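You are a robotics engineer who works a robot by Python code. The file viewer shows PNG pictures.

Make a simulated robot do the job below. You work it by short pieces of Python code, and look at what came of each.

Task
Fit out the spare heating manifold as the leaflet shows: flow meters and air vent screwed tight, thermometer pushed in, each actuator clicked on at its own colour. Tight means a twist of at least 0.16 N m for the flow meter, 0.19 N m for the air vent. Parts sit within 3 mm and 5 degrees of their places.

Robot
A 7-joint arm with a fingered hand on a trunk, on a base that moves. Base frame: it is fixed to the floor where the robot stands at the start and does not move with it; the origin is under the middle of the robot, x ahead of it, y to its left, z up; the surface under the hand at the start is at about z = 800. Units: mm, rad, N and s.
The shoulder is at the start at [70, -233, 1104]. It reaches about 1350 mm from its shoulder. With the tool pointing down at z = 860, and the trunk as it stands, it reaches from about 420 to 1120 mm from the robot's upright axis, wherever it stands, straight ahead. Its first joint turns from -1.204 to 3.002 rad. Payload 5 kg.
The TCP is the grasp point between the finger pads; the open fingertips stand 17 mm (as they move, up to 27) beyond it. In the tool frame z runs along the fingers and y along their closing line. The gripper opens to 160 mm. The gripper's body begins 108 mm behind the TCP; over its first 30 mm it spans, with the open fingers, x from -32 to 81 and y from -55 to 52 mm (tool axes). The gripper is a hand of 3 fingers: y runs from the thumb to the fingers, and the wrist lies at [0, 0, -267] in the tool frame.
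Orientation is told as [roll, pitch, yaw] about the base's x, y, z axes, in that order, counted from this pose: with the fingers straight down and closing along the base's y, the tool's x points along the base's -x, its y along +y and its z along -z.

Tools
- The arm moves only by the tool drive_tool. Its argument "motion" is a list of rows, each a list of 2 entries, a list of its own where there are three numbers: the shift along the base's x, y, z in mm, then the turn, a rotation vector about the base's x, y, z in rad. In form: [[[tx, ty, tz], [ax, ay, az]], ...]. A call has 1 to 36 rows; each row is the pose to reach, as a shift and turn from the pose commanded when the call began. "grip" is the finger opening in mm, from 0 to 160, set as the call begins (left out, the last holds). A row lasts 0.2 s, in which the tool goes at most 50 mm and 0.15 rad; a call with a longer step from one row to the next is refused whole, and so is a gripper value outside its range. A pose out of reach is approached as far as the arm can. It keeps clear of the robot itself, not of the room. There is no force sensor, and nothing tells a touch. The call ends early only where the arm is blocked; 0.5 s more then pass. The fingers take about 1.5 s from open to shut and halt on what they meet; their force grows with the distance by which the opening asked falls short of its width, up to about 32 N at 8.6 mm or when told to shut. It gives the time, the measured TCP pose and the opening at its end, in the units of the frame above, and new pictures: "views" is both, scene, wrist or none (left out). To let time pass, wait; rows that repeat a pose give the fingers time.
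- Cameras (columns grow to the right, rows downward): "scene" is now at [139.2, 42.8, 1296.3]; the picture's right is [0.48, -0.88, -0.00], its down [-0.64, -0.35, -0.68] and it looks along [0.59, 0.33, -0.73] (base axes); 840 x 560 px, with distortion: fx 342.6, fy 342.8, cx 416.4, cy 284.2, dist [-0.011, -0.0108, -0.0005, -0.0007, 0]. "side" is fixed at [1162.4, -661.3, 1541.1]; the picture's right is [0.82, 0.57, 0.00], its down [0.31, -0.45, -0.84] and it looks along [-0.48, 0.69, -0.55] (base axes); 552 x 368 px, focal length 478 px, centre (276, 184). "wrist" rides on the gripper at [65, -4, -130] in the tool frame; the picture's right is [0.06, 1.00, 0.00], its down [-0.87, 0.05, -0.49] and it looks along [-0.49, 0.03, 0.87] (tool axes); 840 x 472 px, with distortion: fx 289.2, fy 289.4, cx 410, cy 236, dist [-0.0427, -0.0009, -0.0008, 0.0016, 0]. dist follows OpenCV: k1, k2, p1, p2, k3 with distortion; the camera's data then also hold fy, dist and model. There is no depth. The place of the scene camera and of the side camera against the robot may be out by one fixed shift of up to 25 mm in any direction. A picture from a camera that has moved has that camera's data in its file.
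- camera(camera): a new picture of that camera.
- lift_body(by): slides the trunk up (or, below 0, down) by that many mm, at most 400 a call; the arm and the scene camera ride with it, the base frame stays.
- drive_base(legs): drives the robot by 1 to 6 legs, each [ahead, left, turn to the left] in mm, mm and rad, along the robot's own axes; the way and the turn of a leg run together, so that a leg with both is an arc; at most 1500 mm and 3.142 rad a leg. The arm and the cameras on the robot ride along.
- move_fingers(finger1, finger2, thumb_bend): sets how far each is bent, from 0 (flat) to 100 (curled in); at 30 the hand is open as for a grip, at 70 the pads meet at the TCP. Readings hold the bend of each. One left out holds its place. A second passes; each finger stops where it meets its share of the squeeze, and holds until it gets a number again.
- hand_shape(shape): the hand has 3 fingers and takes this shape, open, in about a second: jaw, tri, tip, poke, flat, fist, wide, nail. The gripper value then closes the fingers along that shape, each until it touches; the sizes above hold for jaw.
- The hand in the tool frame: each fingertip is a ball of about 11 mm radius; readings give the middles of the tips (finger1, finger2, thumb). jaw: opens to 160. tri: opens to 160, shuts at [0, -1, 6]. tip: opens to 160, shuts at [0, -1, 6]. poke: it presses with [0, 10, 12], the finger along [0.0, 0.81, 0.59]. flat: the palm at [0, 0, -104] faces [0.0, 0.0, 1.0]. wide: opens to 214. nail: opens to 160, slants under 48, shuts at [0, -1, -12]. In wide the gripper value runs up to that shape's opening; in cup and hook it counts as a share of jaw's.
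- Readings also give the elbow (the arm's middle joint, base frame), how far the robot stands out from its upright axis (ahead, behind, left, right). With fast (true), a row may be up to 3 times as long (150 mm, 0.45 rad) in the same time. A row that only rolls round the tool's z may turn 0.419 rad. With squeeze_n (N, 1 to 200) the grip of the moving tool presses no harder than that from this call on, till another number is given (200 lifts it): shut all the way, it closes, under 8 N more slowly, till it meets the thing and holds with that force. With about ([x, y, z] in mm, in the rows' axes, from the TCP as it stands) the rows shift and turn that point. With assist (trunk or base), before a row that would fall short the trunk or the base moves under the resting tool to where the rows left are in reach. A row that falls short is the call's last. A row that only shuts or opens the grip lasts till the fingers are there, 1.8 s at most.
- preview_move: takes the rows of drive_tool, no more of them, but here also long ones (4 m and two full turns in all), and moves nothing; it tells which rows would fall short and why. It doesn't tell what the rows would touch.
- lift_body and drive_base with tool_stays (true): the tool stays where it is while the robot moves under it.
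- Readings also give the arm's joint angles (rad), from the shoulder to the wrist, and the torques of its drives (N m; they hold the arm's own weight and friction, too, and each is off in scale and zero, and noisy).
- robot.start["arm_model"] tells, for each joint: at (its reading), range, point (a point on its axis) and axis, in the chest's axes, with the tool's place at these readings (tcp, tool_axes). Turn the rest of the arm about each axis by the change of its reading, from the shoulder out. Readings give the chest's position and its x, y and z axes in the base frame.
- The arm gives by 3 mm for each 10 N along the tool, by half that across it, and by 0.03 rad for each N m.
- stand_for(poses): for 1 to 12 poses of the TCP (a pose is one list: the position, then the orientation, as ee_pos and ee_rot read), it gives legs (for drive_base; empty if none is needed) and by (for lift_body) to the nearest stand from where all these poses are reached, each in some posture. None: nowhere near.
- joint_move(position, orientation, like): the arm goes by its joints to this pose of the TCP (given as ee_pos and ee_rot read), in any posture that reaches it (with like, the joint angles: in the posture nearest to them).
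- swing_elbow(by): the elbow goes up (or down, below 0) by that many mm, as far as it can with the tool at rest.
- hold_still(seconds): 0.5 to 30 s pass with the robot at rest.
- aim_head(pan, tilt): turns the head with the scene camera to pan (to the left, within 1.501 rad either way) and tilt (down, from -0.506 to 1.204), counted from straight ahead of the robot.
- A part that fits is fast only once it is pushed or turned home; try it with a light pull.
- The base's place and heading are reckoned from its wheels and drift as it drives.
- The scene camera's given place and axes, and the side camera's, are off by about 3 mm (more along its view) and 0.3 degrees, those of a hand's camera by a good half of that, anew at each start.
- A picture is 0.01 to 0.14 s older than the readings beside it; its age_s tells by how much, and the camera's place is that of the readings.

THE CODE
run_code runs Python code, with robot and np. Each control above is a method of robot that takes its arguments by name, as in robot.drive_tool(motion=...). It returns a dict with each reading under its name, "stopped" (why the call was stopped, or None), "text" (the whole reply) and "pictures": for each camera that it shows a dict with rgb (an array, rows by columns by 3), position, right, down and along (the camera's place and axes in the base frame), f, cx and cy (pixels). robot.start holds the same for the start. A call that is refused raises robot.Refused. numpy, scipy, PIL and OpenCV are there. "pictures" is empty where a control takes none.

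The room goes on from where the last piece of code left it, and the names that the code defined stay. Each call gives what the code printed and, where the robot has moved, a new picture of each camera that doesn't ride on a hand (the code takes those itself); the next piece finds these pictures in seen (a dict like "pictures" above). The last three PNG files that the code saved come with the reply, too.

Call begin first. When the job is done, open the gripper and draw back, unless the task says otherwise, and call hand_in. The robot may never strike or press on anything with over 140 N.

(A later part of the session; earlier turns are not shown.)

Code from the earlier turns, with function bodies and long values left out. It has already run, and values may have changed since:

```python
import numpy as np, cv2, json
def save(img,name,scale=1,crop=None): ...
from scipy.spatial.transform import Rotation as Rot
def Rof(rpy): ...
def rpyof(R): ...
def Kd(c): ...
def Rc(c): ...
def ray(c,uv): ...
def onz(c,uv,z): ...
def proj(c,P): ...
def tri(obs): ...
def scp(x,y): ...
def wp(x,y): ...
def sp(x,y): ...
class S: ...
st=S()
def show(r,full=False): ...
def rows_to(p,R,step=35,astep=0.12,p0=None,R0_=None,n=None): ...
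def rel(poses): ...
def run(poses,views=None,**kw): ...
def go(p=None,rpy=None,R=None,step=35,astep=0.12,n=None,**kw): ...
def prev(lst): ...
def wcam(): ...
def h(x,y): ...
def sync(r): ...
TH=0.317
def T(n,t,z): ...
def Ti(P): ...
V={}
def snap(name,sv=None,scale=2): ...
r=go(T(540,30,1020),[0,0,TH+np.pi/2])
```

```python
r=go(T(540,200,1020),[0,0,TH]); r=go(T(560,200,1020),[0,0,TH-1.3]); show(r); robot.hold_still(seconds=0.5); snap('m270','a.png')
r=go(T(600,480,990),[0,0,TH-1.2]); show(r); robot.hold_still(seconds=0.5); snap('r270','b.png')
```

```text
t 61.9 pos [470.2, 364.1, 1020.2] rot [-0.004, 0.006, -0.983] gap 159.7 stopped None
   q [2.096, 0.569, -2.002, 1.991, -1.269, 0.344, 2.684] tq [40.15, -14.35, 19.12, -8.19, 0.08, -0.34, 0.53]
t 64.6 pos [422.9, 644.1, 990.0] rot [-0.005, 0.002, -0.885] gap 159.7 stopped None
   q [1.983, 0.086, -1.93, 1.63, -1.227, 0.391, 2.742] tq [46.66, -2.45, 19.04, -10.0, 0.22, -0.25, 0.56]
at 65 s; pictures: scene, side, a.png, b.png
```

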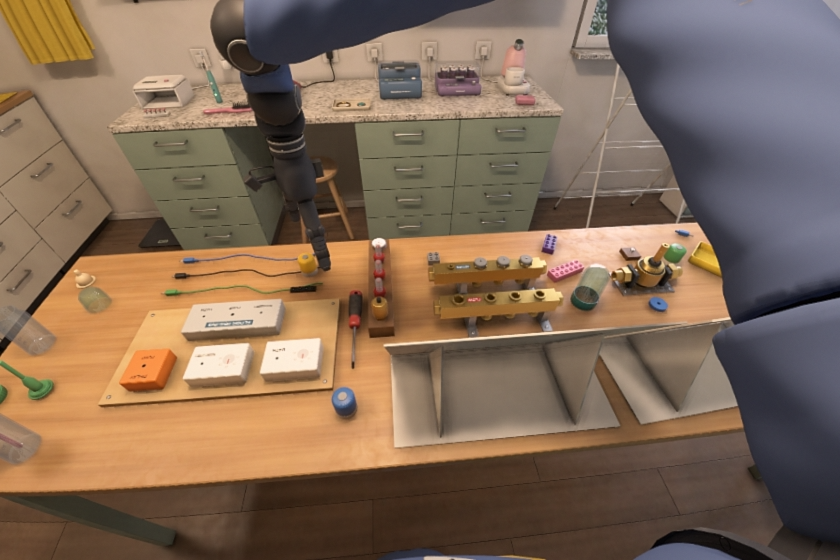

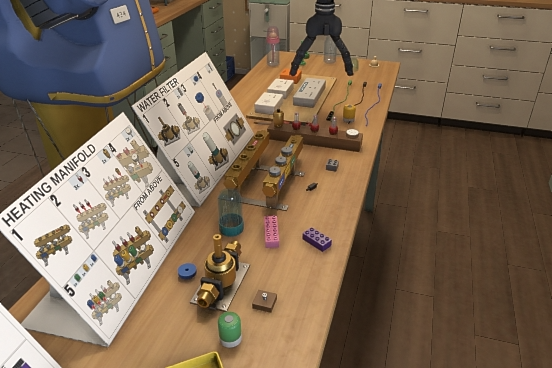

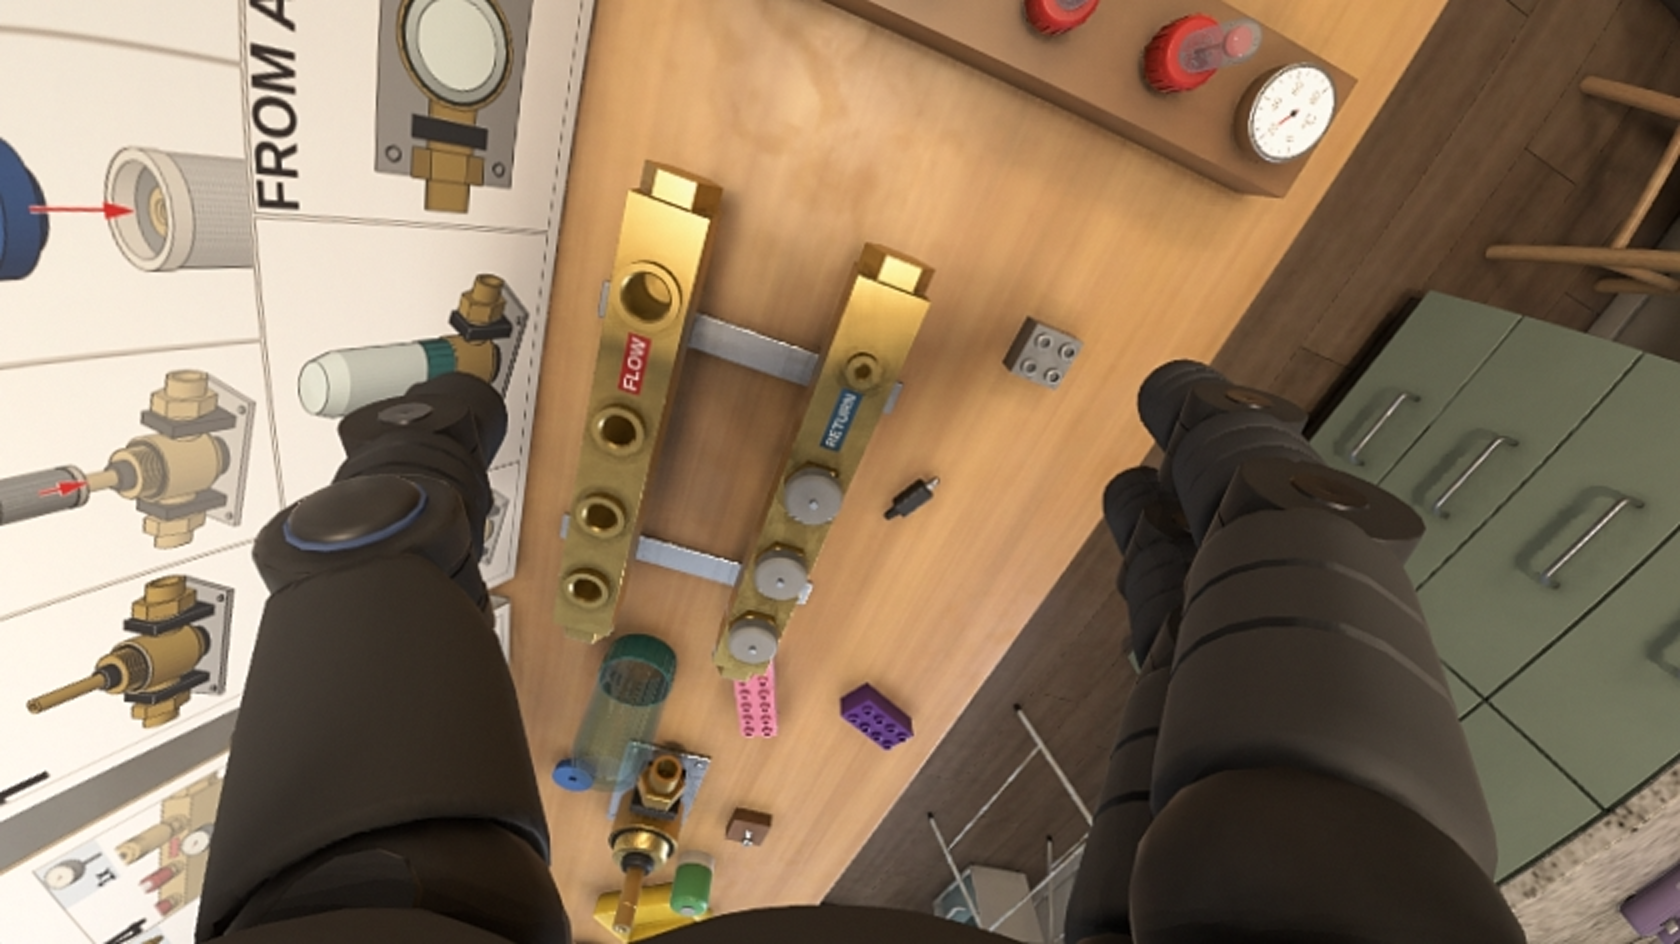

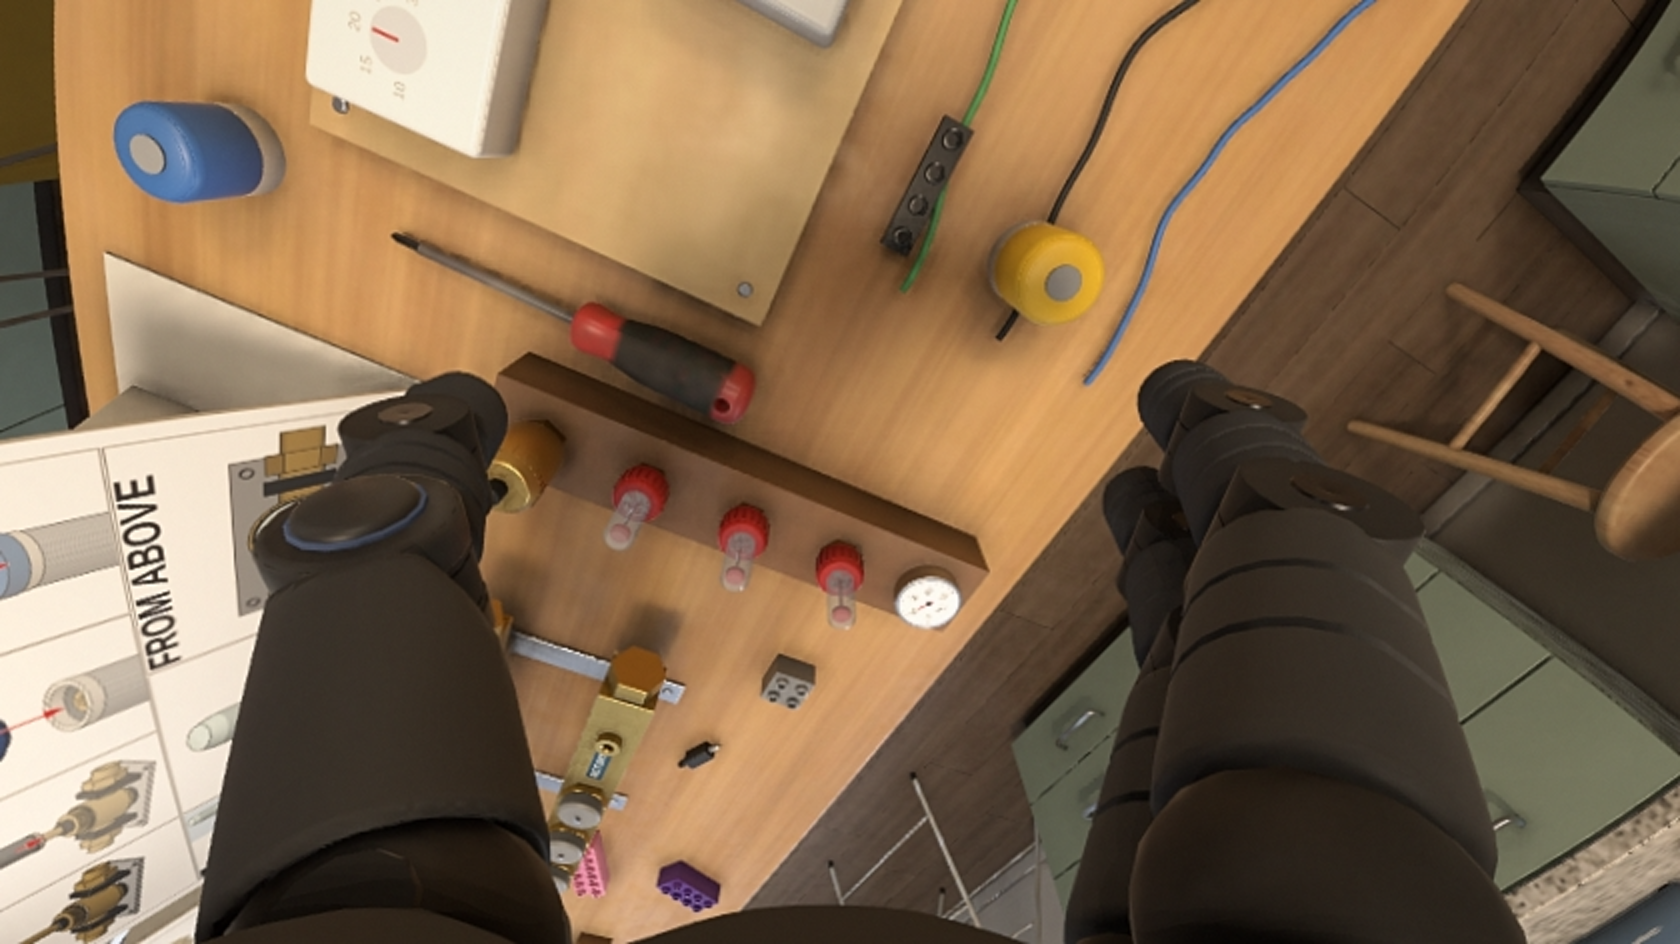

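```python
from scipy.optimize import least_squares
OBS={
'm0':dict(v1=(600,405),v2=(717,412),v3=(835,421),tp=(974,418),p1=(582,153),p2=(718,162),p3=(854,173),p4=(1023,188),bs1=(1398,366),vent=(1410,251),yel=(1439,571),disc=(69,149)),
'r0':dict(v1=(8,211),v2=(105,211),v3=(218,212),tp=(396,214),th=(784,487),bs1=(1021,185),yel=(1115,446),pump=(1486,140),bath=(1584,160)),
'r90':dict(th=(594,293),vent=(1095,354),bs1=(890,475),yel=(689,588),pump=(915,727),bath=(903,773)),
'r180':dict(th=(834,128),yel=(434,207),bs1=(634,425),bs2=(660,654),v1=(1470,496),vent=(806,606),blu=(708,744),p4=(1083,617),sC=(1401,378),sD=(1150,360),bath=(211,490),disc=(1630,562)),
'm180':dict(v1=(1040,359),v2=(918,351),v3=(794,345),tp=(644,326),p1=(987,532),p2=(888,527),p3=(789,522),p4=(660,516),sC=(1047,254),sD=(741,235),bs1=(221,319),disc=(1410,488)),
'm90':dict(v1=(708,237),v2=(710,367),v3=(711,473),tp=(719,567),p1=(955,252),p2=(934,372),p3=(916,472),p4=(897,578),th=(544,700),vent=(856,768),yel=(624,836),bs2=(978,768)),
'm270':dict(v1=(752,649),v2=(780,579),v3=(813,505),tp=(863,372),p1=(584,591),p2=(599,517),p3=(617,430),p4=(647,293),th=(1293,114),disc=(572,776)),
'r270':dict(th=(929,604),yel=(1064,283),blu=(147,154),bs1=(744,289),bs2=(340,104),tp=(608,747),v3=(577,813),v2=(564,853))}
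names=sorted({k for o in OBS.values() for k in o})
P0={}
for n in names:
    P,e=tri([(V[v],h(*o[n])) for v,o in OBS.items() if n in o]); P0[n]=P; print(n,Ti(P),e)
for v in V:
    c=V[v]; R=Rof(c['ee_rot']); print(v,R.T@(c['position']-c['ee_pos']),R.T@c['along']*1000)
def adj(c,m,e=None):
    # m: mount error (camera frame shift, rot); e: per-view error (world shift, rot about the wrist)
    R=Rc(c); p=np.array(c['position'],float)+R.T@m[:3]; R=Rot.from_rotvec(m[3:6]).as_matrix()@R
    if e is not None:
        p=p+e[:3]; R=R@Rot.from_rotvec(e[3:6]).as_matrix().T
    d=dict(c); d['position']=p; d['right'],d['down'],d['along']=R; return d
vs=list(OBS)
def res(x,sp=0.5,sr=0.002):
    m=x[:6]; E=x[6:6+6*len(vs)].reshape(-1,6); P=x[6+6*len(vs):].reshape(-1,3); out=[]
    for i,v in enumerate(vs):
        c=adj(V[v],m,E[i]); ks=list(OBS[v])
        out.append(((proj(c,[P[names.index(k)] for k in ks])-np.array([h(*OBS[v][k]) for k in ks]))/0.4).ravel())
    out.append((E/np.array([sp]*3+[sr]*3)).ravel()); out.append(m/np.array([2]*3+[.004]*3))
    return np.concatenate(out)
x0=np.concatenate([np.zeros(6+6*len(vs))]+[P0[n] for n in names])
sol=least_squares(res,x0,x_scale='jac',loss='soft_l1'); x=sol.x
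M=x[:6]; print('mount',M[:3],M[3:]*1000); E=x[6:6+6*len(vs)].reshape(-1,6)
for v,e in zip(vs,E): print(v,e[:3],e[3:]*1000)
PT={n:p for n,p in zip(names,x[6+6*len(vs):].reshape(-1,3))}
for n in names: print(n,Ti(PT[n]))
print(np.sqrt(np.mean(sol.fun[:-6-6*len(vs)]**2))*0.4)
```

```text
bath [520.55 746.84 845.02] [0.5, 1.12, 1.25]
blu [304.47 425.85 856.26] [0.33, 0.33]
bs1 [564.58 466.43 814.78] [1.47, 1.64, 1.5, 1.56, 2.15, 0.89]
bs2 [359.66 468.9  814.11] [0.65, 1.32, 1.33]
disc [ 483.31 -324.65  811.55] [1.79, 0.73, 0.27, 1.97]
p1 [481.61  -0.04 886.46] [0.6, 2.85, 0.9, 2.81]
p2 [482.04  55.32 885.35] [0.69, 2.7, 0.89, 2.38]
p3 [482.62 110.93 884.58] [0.58, 2.03, 0.89, 1.94]
p4 [483.47 182.46 884.98] [1.27, 1.05, 1.79, 0.98, 0.79]
pump [519.34 686.84 841.67] [0.05, 0.05]
sC [620.86 -26.86 805.42] [0.44, 0.44]
sD [622.34 146.42 806.82] [0.5, 0.5]
th [734.66 348.54 853.54] [1.02, 1.18, 1.65, 1.12, 1.99, 1.28]
tp [588.34 179.59 887.98] [2.0, 2.34, 3.14, 1.24, 0.94, 0.79]
v1 [586.77  -0.83 899.98] [1.34, 2.46, 0.98, 2.38, 1.01, 0.9]
v2 [587.24  54.73 899.57] [1.15, 3.56, 2.3, 1.0, 1.17, 0.93]
v3 [587.46 109.89 899.95] [0.85, 3.16, 2.36, 1.71, 1.12, 3.2]
vent [492.51 352.05 895.34] [2.44, 1.75, 0.4, 1.07]
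yel [694.59 539.47 853.34] [2.36, 0.74, 1.25, 1.51, 0.88, 1.68]
m0 [  66.8    -3.45 -130.61] [-490.37   31.12  870.93]
r0 [  67.02   -3.17 -131.31] [-491.38   28.46  870.42]
r90 [  63.67   -4.08 -130.23] [-488.87   31.99  871.81]
r180 [  64.13   -3.61 -130.92] [-488.94   28.93  871.8 ]
m180 [  65.17   -5.09 -130.82] [-488.79   30.25  871.9 ]
m90 [  65.74   -3.36 -129.31] [-490.55   29.87  870.86]
m270 [  66.66   -3.98 -132.09] [-492.86   33.03  869.43]
r270 [  65.85   -5.65 -131.34] [-489.44   32.84  871.37]
mount [0.65 1.27 0.61] [ 2.06  0.42 -0.76]
m0 [0.03 0.08 0.38] [ 1.23 -0.14 -2.3 ]
r0 [ 0.12 -0.1  -1.08] [ 1.35  0.59 -1.81]
r90 [-0.04  0.06  0.4 ] [ 0.13  0.02 -0.87]
r180 [ 0.04 -0.05 -0.11] [-1.46 -0.6   0.17]
m180 [ 0.24 -0.56  0.8 ] [ 1.67 -0.01  0.31]
m90 [0.04 0.38 0.18] [3.05 0.   0.28]
m270 [-0.35  0.   -1.39] [1.47 0.67 3.29]
r270 [-0.1   0.08 -0.18] [-2.06  1.46  1.11]
bath [524.44 734.7  854.7 ]
blu [306.78 424.55 858.88]
bs1 [565.42 464.86 818.92]
bs2 [361.97 467.36 818.82]
disc [ 485.25 -316.11  818.04]
p1 [482.82   2.19 890.38]
p2 [483.38  56.66 889.74]
p3 [484.09 111.54 889.12]
p4 [484.79 182.53 888.97]
pump [523.86 672.03 856.14]
sC [618.92 -27.15 807.3 ]
sD [620.45 145.6  808.32]
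th [732.91 348.54 857.38]
tp [588.57 180.31 890.17]
v1 [586.74   1.15 902.19]
v2 [587.41  56.13 902.07]
v3 [587.9  110.92 903.17]
vent [493.98 351.7  899.33]
yel [693.88 536.5  858.53]
0.422541447043678
at 65 s; pictures: none, as the robot has not moved
```

```python
def snap(name,sv=None,scale=2,crop=None,wait=0.5):
    r0=robot.hold_still(seconds=wait); st.last=r0
    r=robot.camera(camera='wrist'); c=r['pictures']['wrist']
    c['ee_pos']=np.array(r0['ee_pos']); c['ee_rot']=np.array(r0['ee_rot']); c['q']=r0['joint angles']; c['tips']=r0['fingertips']
    V[name]=c
    if sv: save(c['rgb'],sv,scale,crop)
    return c
def Rt(yaw,tilt=0):
    # tilt>0: fingers swing toward the direction in which the camera looks
    return Rof([0,-tilt,yaw])
r=go(T(610,470,980),[0,0,TH]); r=go(T(610,250,990),[0,0,TH+np.pi/2]); show(r)
r=go(T(610,290,940),R=Rt(TH+np.pi/2,0.0)); show(r)
c=snap('rc90','a.png')
save(c['rgb'],'b.png',5,(270,170,600,330))
```

```text
t 70.7 pos [502.1, 429.0, 991.3] rot [0.0, -0.004, 1.892] gap 159.7 stopped None
   q [2.168, 0.38, -2.224, 1.868, -1.026, 0.408, -0.154] tq [42.0, -10.78, 16.09, -9.29, 0.34, -0.2, 0.52]
t 72.2 pos [489.6, 468.1, 941.7] rot [0.003, 0.002, 1.886] gap 159.7 stopped None
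   q [2.084, 0.314, -2.206, 1.836, -1.009, 0.351, -0.103] tq [44.08, -8.22, 16.41, -9.44, 0.27, -0.25, 0.59]
at 73 s; pictures: scene, side, a.png, b.png
```

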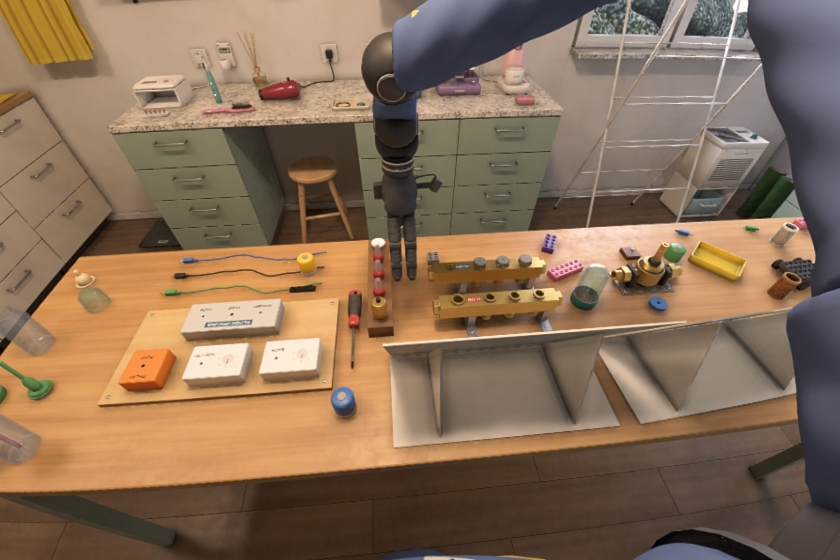

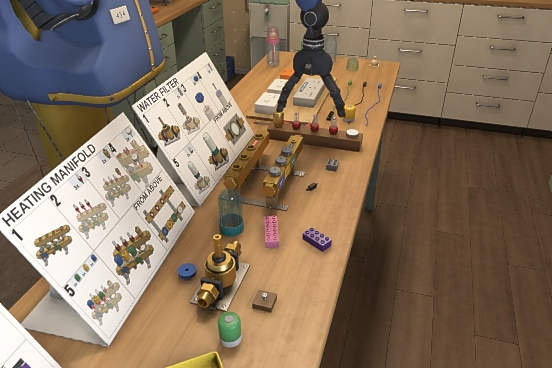

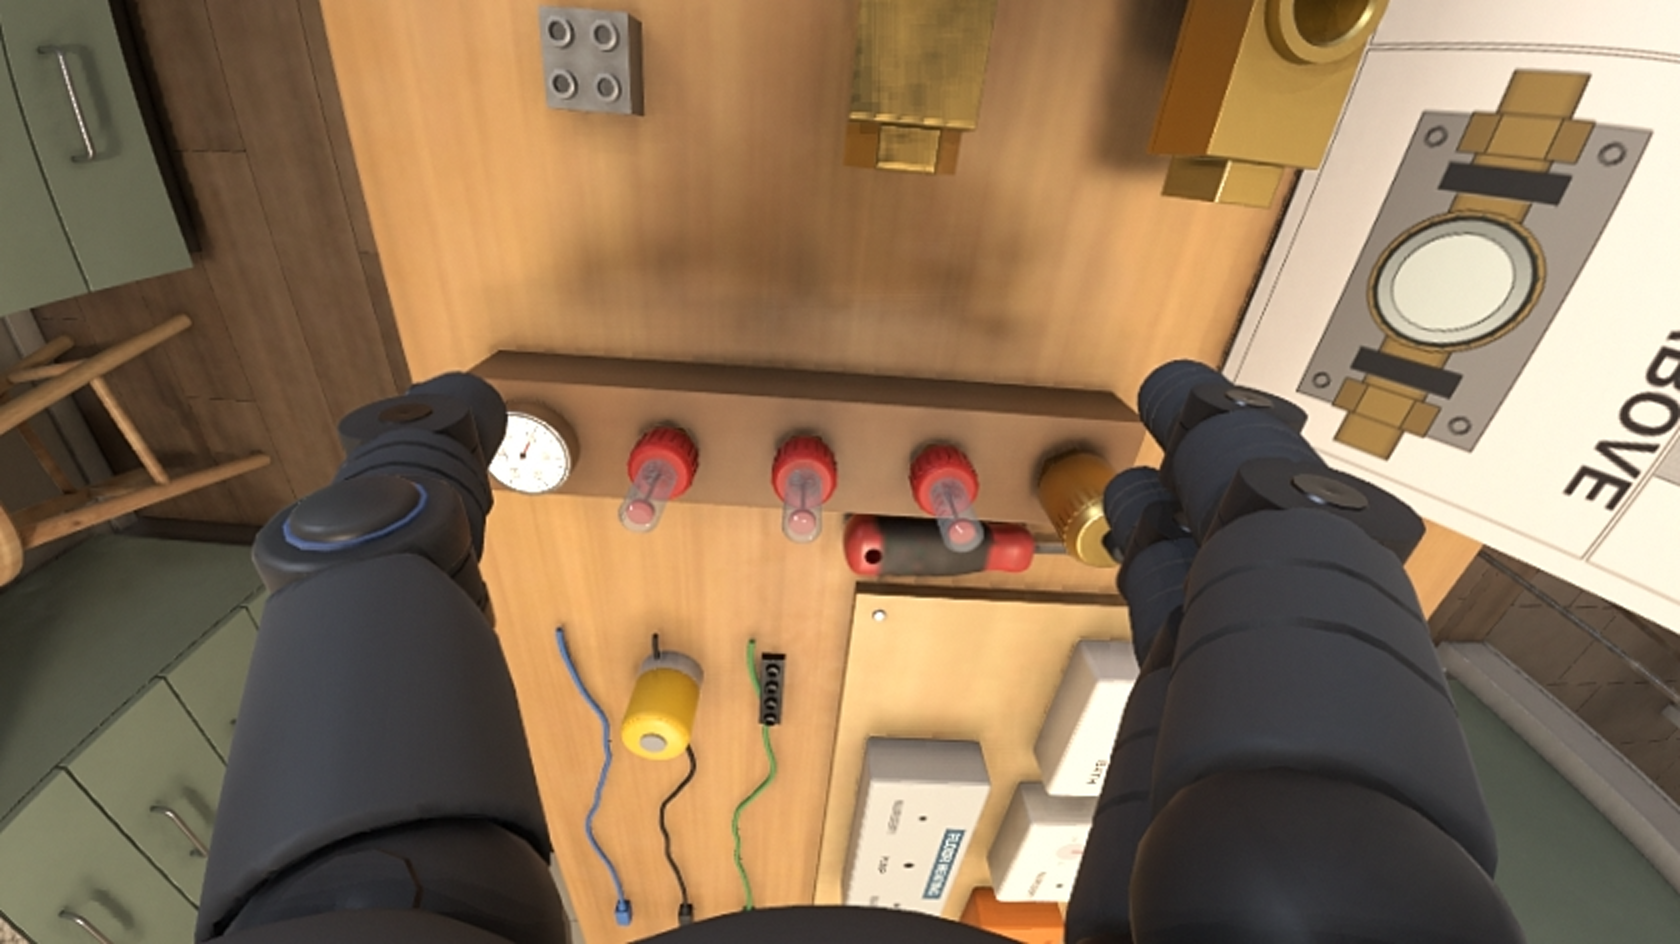

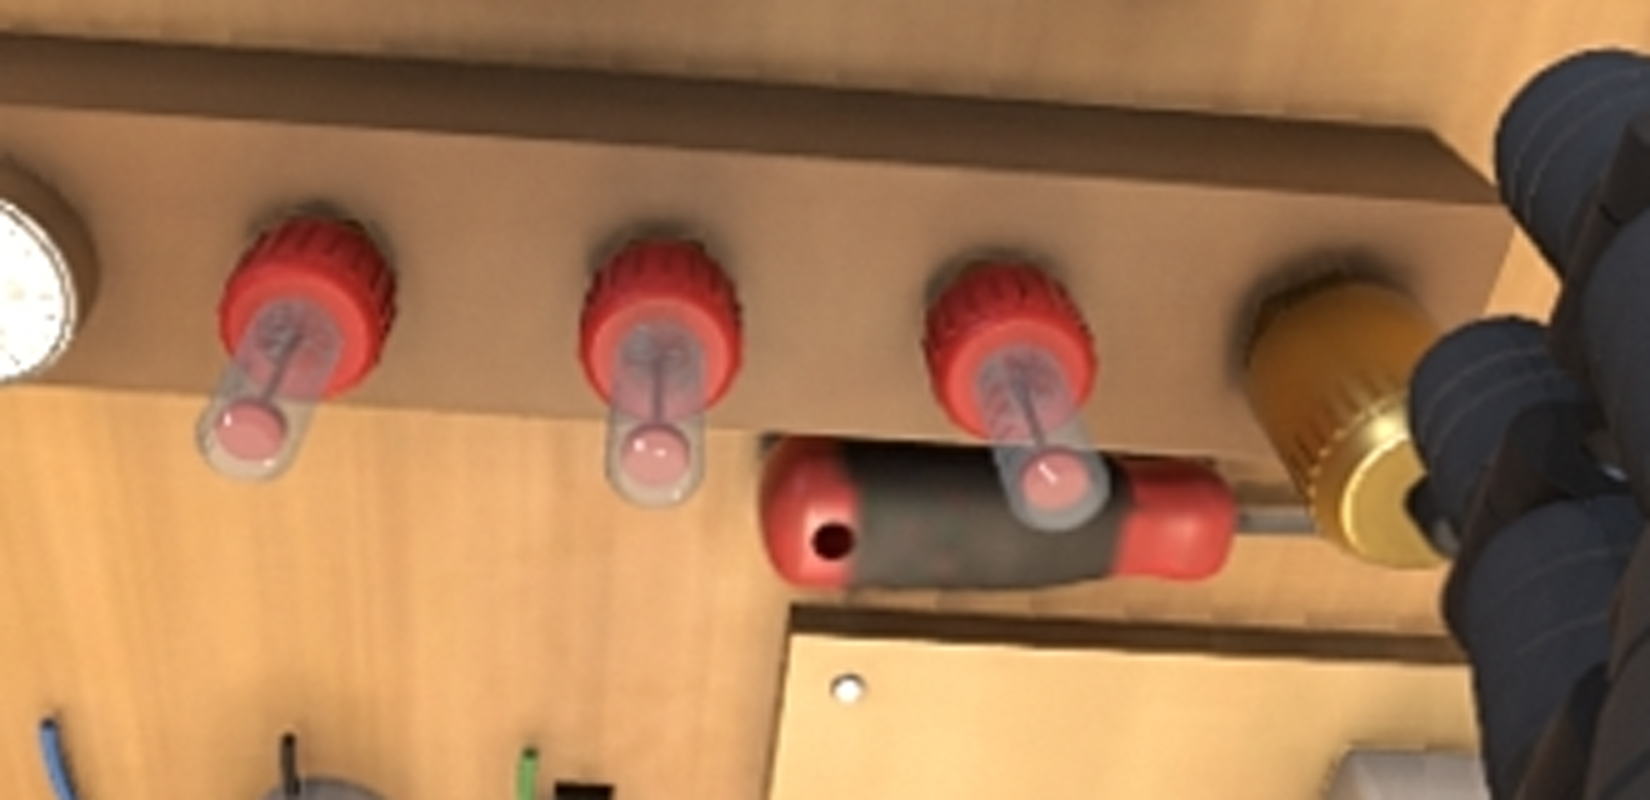

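```python
def prevR(lst):
    r=robot.preview_move(motion=rel([(np.array(p,float),R) for p,R in lst])); print(r['text']); return r
prevR([(T(610,290,945),Rt(TH+np.pi/2,0.6)),(T(590,290,915),Rt(TH+np.pi/2,0.75))])
prevR([(T(610,400,990),Rt(TH,0)),(T(610,420,990),Rt(TH-1.4,0.)),(T(610,420,910),Rt(TH-1.4,0.6))])
```

```text
every row is in reach
fingertips at the last pose, as now bent (base frame): [[387.0, 425.0, 901.0], [380.0, 446.0, 922.0], [556.0, 492.0, 912.0]]
every row is in reach
fingertips at the last pose, as now bent (base frame): [[524.0, 640.0, 897.0], [535.0, 618.0, 914.0], [369.0, 544.0, 907.0]]
at 73 s; pictures: scene, side
```

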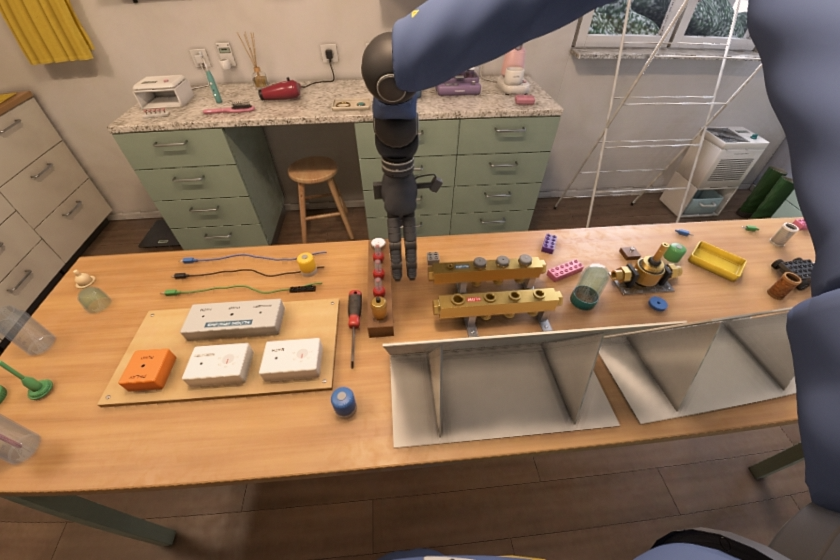

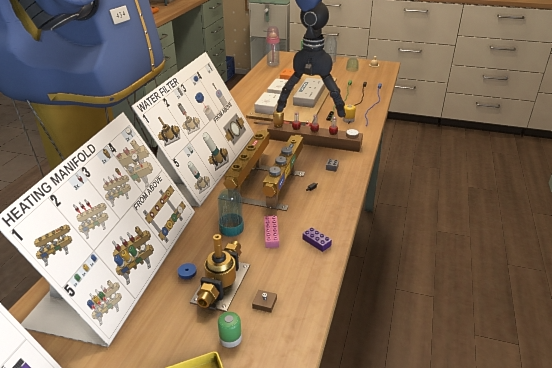

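```python
r=go(T(580,290,945),R=Rt(TH+np.pi/2,0.55)); show(r)
r=go(T(560,300,920),R=Rt(TH+np.pi/2,0.6)); show(r)
c=snap('rs1','a.png')
save(c['rgb'][::-1,::-1].copy(),'b.png',5,(280,200,600,380))
```

```text
t 74.8 pos [459.9, 456.0, 945.6] rot [-0.006, -0.545, 1.889] gap 159.7 stopped None
   q [1.963, 0.703, -2.121, 1.997, -0.651, 0.293, -0.206] tq [41.08, -14.73, 20.82, -5.95, 1.99, 0.0, 0.64]
t 76.2 pos [438.5, 460.0, 920.9] rot [-0.002, -0.598, 1.889] gap 159.7 stopped None
   q [1.918, 0.723, -2.128, 2.033, -0.588, 0.246, -0.213] tq [39.3, -14.16, 19.83, -4.98, 2.0, 0.04, 0.53]
at 77 s; pictures: scene, side, a.png, b.png
```

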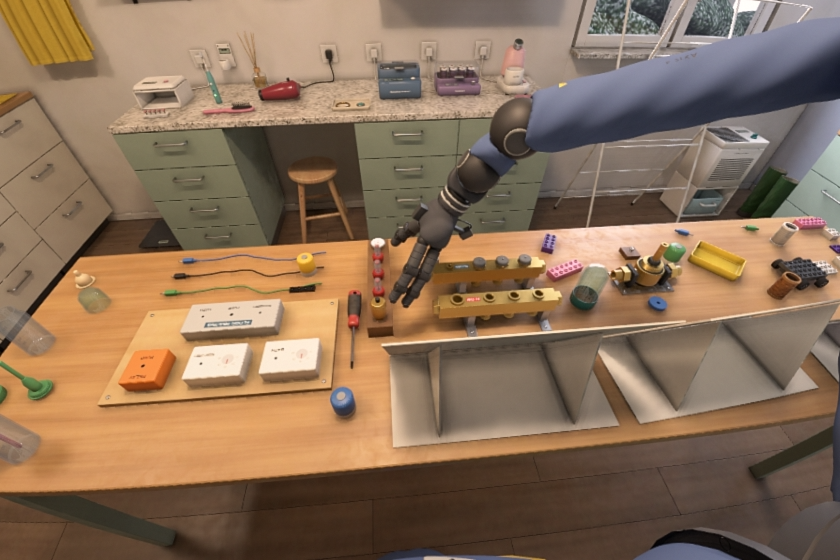

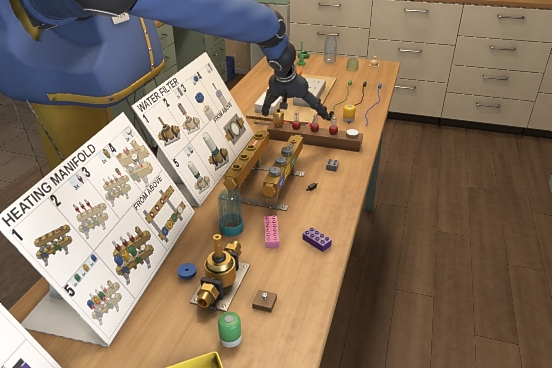

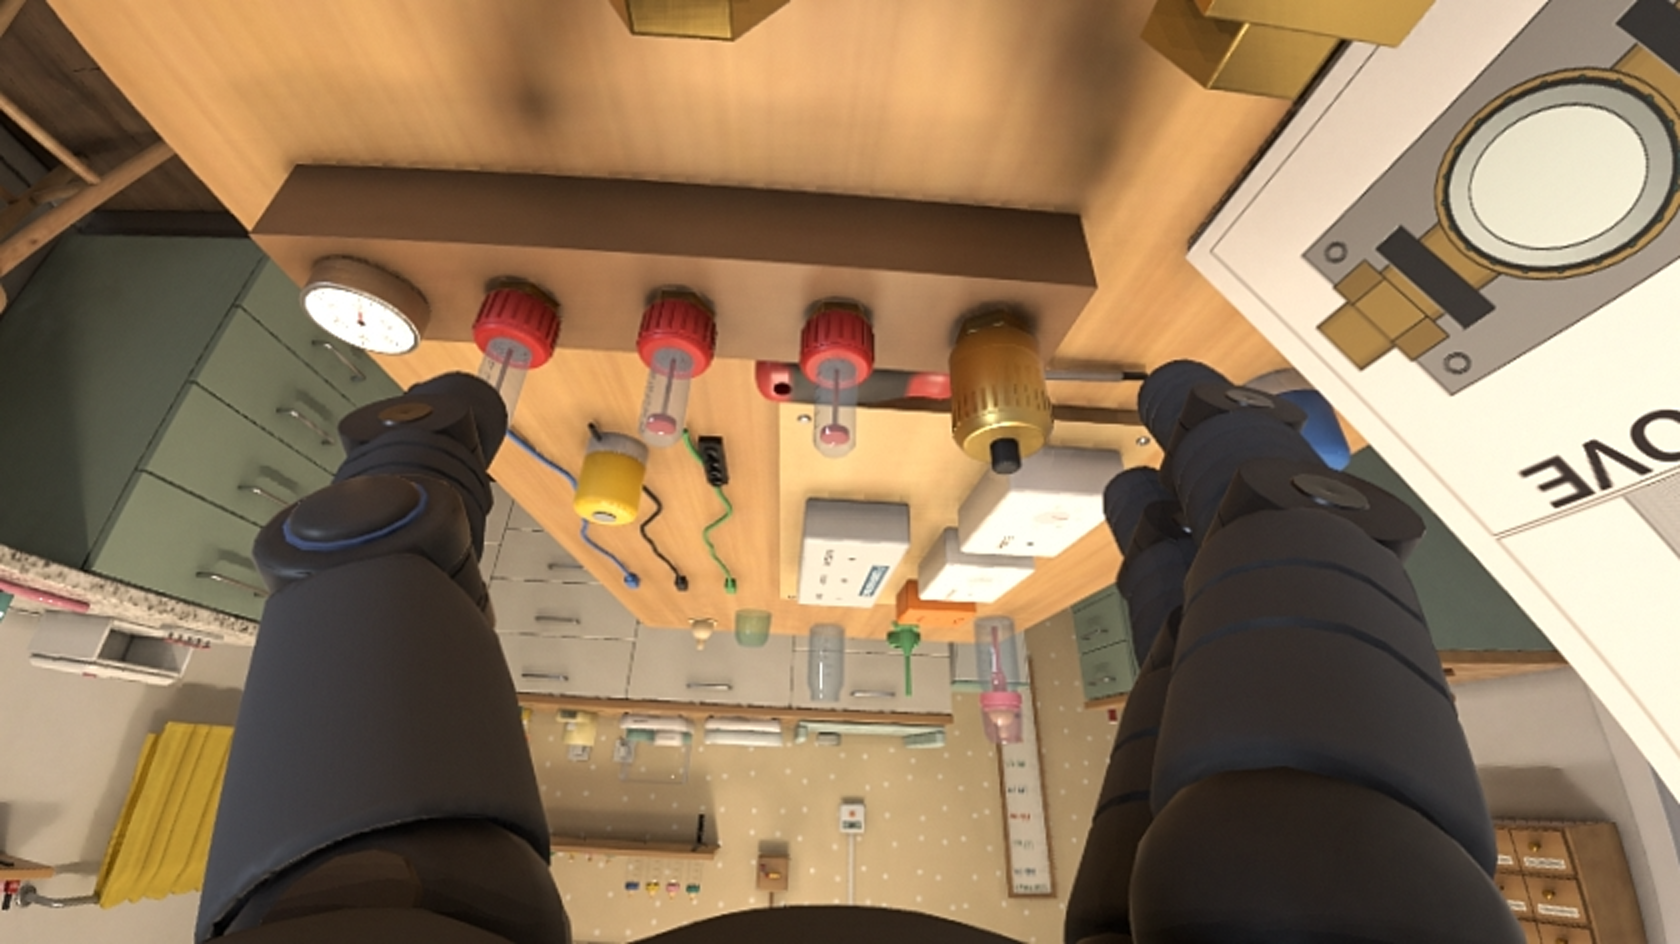

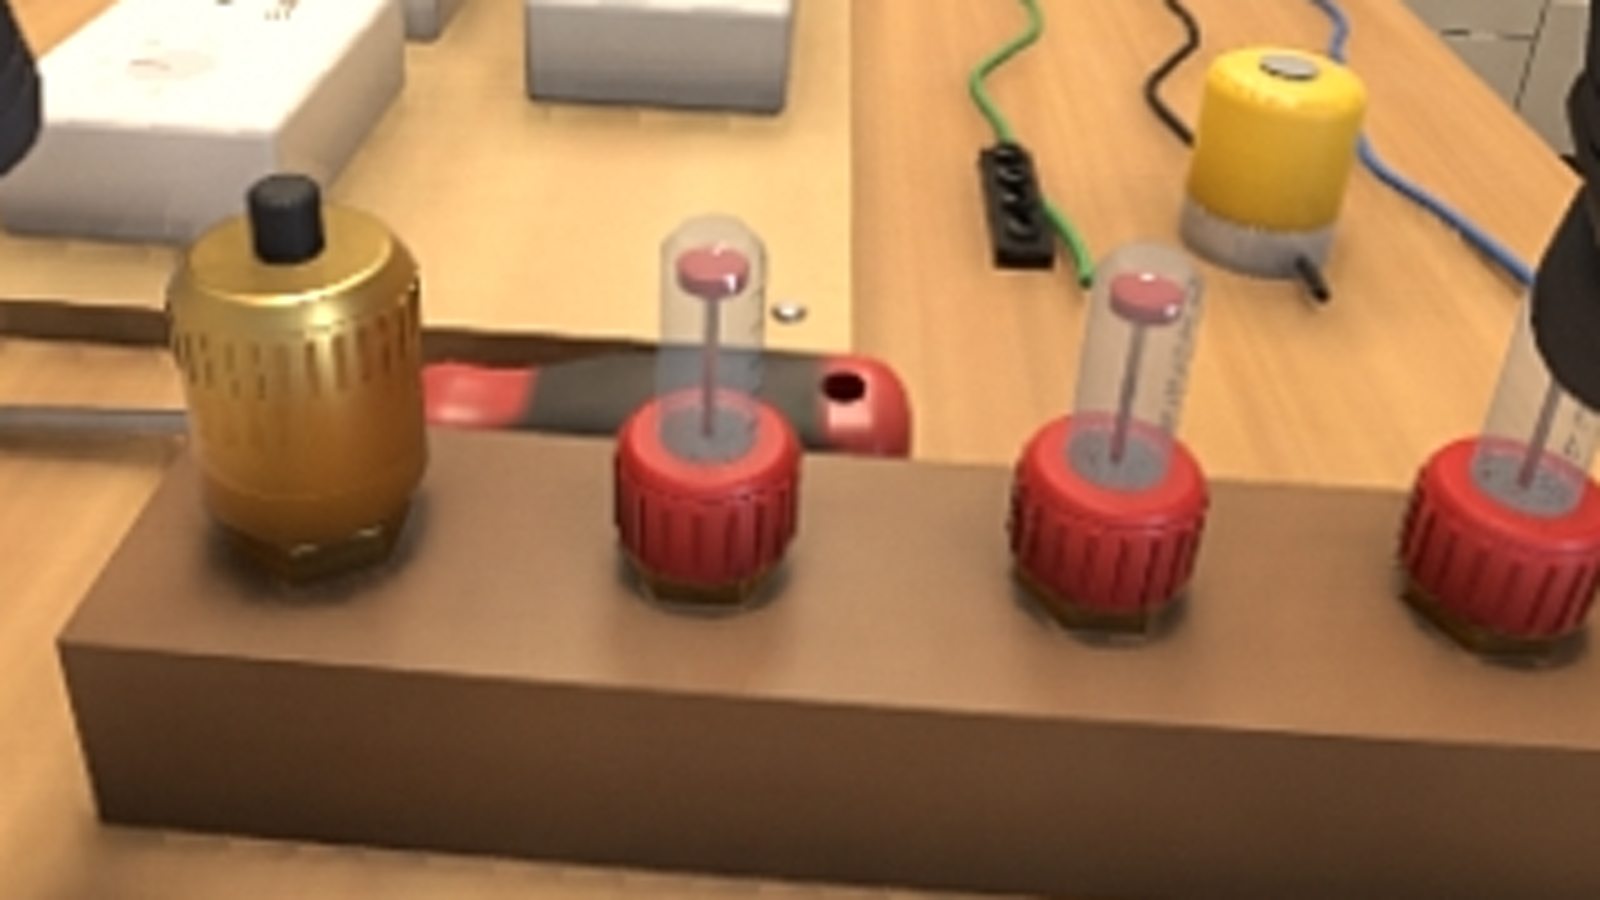

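```python
def fl(x,y,x0=280,y0=200,s=5): return (839-(x0+(x+.5)/s-.5),471-(y0+(y+.5)/s-.5))
def cr(x,y,x0,y0,s=5): return (x0+(x+.5)/s-.5,y0+(y+.5)/s-.5)
O={v:{k:h(*p) for k,p in o.items()} for v,o in OBS.items()}
O['rs1']=dict(f1=fl(712,268),b1=fl(708,436),f2=fl(1147,294),b2=fl(1116,460),b3=fl(1526,484),vent=fl(284,188),th=h(361,322),yel=fl(1289,66),bs1=fl(789,312),bs2=h(1143,441),rkA=h(250,234),rkB=h(1096,287),rkA0=h(296,165),rkB0=h(1080,214))
O['rc90']=dict(f1=cr(1055,480,270,170),b1=cr(1020,375,270,170),f2=cr(656,456,270,170),b2=cr(660,355,270,170),f3=cr(250,431,270,170),b3=cr(298,335,270,170),th=h(524,455),yel=h(653,742),bs1=h(879,615),rkA0=h(498,350),rkB0=h(1113,393))
O['r0'].update(f1=h(801,141),rkA=h(740,513))
O['m180'].update(f3=h(214,111),f2=h(264,261),f1=h(308,389))
O['r270'].update(f1=h(620,532),f2=h(736,575),f3=h(841,615))
O['m270'].update(f3=h(1239,40),rkA=h(1283,195))
O['m0'].update(f1=h(1335,379),rkB=h(1287,164),rkB0=h(1241,162))
O['r90'].update(rkA=h(541,229),rkB=h(1118,272))
O['r180'].update(rkA=h(901,58))
for v in O:
    for k in ('pump','bath'): O[v].pop(k,None)
def bundle(O,sp=0.6,sr=0.002,verbose=True):
    vs=list(O); names=sorted({k for o in O.values() for k in o if sum(k in q for q in O.values())>1})
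    P0=[tri([(V[v],o[n]) for v,o in O.items() if n in o])[0] for n in names]
    def res(x):
        m=x[:6]; E=x[6:6+6*len(vs)].reshape(-1,6); P=x[6+6*len(vs):].reshape(-1,3); out=[]
        for i,v in enumerate(vs):
            c=adj(V[v],m,E[i]); ks=[k for k in O[v] if k in names]
            out.append(((proj(c,[P[names.index(k)] for k in ks])-np.array([O[v][k] for k in ks]))/0.4).ravel())
        out.append((E/np.array([sp]*3+[sr]*3)).ravel()); out.append(m/np.array([1.5]*3+[.003]*3))
        return np.concatenate(out)
    sol=least_squares(res,np.concatenate([np.zeros(6+6*len(vs))]+P0),x_scale='jac',loss='soft_l1'); x=sol.x
    M=x[:6]; E=x[6:6+6*len(vs)].reshape(-1,6); PT={n:p for n,p in zip(names,x[6+6*len(vs):].reshape(-1,3))}
    if verbose:
        print('mount',M[:3],M[3:]*1000,'rms',np.sqrt(np.mean(sol.fun[:-6-6*len(vs)]**2))*0.4)
        for v,e in zip(vs,E): print(' ',v,e[:3],e[3:]*1000)
        for n in names: print(n,Ti(PT[n]))
    return M,dict(zip(vs,E)),PT
M,EV,PT=bundle(O)
r=go(T(600,280,990),R=Rt(TH+np.pi/2,0.3)); r=go(T(620,250,1020),R=Rt(TH,0))
for shp in ['jaw','tri','tip']:
    r=robot.hand_shape(shape=shp)
    for g in (60,40,26,10):
        r=go(grip=g); print(shp,g,r['finger_gap'],r['bend'],r['fingertips'])
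        if g==26: snap('h_'+shp,'h_'+shp+'.png',1.5)
```

```text
mount [0.28 0.28 2.66] [ 1.89 -0.25  0.37] rms 0.4158469807880635
  m0 [-0.02  0.26  0.49] [ 0.49  0.16 -2.21]
  r0 [-0.   -0.24 -1.08] [ 0.87  1.68 -1.96]
  r90 [-0.28 -0.18  1.45] [-1.86  0.9  -1.17]
  r180 [-0.03 -0.28 -0.16] [-2.31 -0.18  0.15]
  m180 [ 0.25 -0.78  1.1 ] [ 1.31 -0.46  0.52]
  m90 [-0.02  0.27  0.36] [2.43 0.23 0.34]
  m270 [-0.19 -0.1  -1.7 ] [ 1.09 -0.33  1.94]
  r270 [-0.26  0.15 -0.27] [-2.78  1.87  0.76]
  rs1 [-0.01  0.43 -0.16] [ 1.88 -0.29 -0.5 ]
  rc90 [ 1.03  0.25 -0.12] [ 1.04 -0.8   1.15]
b1 [553.72 348.77 864.55]
b2 [613.21 348.79 864.44]
b3 [672.81 348.42 864.54]
blu [306.25 423.99 856.67]
bs1 [564.89 464.56 816.48]
bs2 [361.23 466.82 816.32]
disc [ 485.71 -316.17  816.34]
f1 [553.36 350.91 891.63]
f2 [613.46 349.96 891.65]
f3 [672.95 348.89 892.46]
p1 [482.96   1.97 888.47]
p2 [483.44  56.41 887.71]
p3 [484.09 111.25 887.11]
p4 [484.71 182.22 886.93]
rkA [761.62 320.95 840.49]
rkA0 [762.96 321.44 803.08]
rkB [464.55 323.56 840.68]
rkB0 [464.03 323.6  804.28]
sC [619.04 -27.24 805.38]
sD [620.33 145.51 806.35]
th [732.46 348.37 855.15]
tp [588.44 180.08 888.23]
v1 [586.79   1.07 900.2 ]
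v2 [587.38  56.03 900.02]
v3 [587.8  110.79 901.17]
vent [493.72 351.24 898.19]
yel [693.31 536.32 856.14]
jaw 60 60.3 [56.0, 56.0, 55.0] [[15.6, 40.0, 6.6], [-15.2, 40.0, 6.5], [-1.3, -42.9, 4.7]]
jaw 40 38.1 [61.0, 61.0, 61.0] [[15.3, 28.7, 6.2], [-15.2, 29.3, 6.2], [0.6, -29.8, 3.8]]
jaw 26 27.0 [64.0, 64.0, 63.0] [[15.4, 23.2, 5.8], [-14.7, 23.6, 6.2], [-0.7, -23.7, 4.9]]
jaw 10 9.7 [70.0, 70.0, 68.0] [[14.6, 12.1, 4.9], [-14.8, 12.3, 5.1], [0.2, -11.8, 2.0]]
tri 60 59.4 [56.0, 56.0, 55.0] [[15.1, 40.6, 5.0], [-14.5, 40.3, 5.4], [0.3, -40.7, 3.9]]
tri 40 38.8 [60.0, 60.0, 61.0] [[15.2, 29.6, 5.9], [-14.9, 30.3, 6.1], [0.1, -30.7, 5.4]]
tri 26 25.0 [64.0, 64.0, 64.0] [[14.7, 22.9, 5.6], [-15.3, 23.0, 5.8], [0.0, -24.3, 5.1]]
tri 10 9.9 [69.0, 69.0, 68.0] [[14.9, 12.9, 4.7], [-14.8, 13.1, 5.4], [-0.1, -13.5, 2.9]]
tip 60 60.5 [55.0, 55.0, 55.0] [[15.5, 39.8, 5.6], [-14.9, 39.8, 6.5], [-0.1, -41.6, 4.0]]
tip 40 41.0 [60.0, 60.0, 60.0] [[15.1, 29.5, 6.0], [-14.4, 30.0, 6.5], [0.2, -30.7, 4.0]]
tip 26 24.1 [65.0, 65.0, 65.0] [[14.3, 21.1, 5.2], [-14.8, 20.8, 4.4], [-0.1, -20.1, 3.5]]
tip 10 8.6 [69.0, 69.0, 68.0] [[15.1, 12.9, 6.4], [-15.4, 12.7, 5.3], [0.7, -13.2, 2.8]]
at 104 s; pictures: scene, side, h_jaw.png, h_tri.png, h_tip.png
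```

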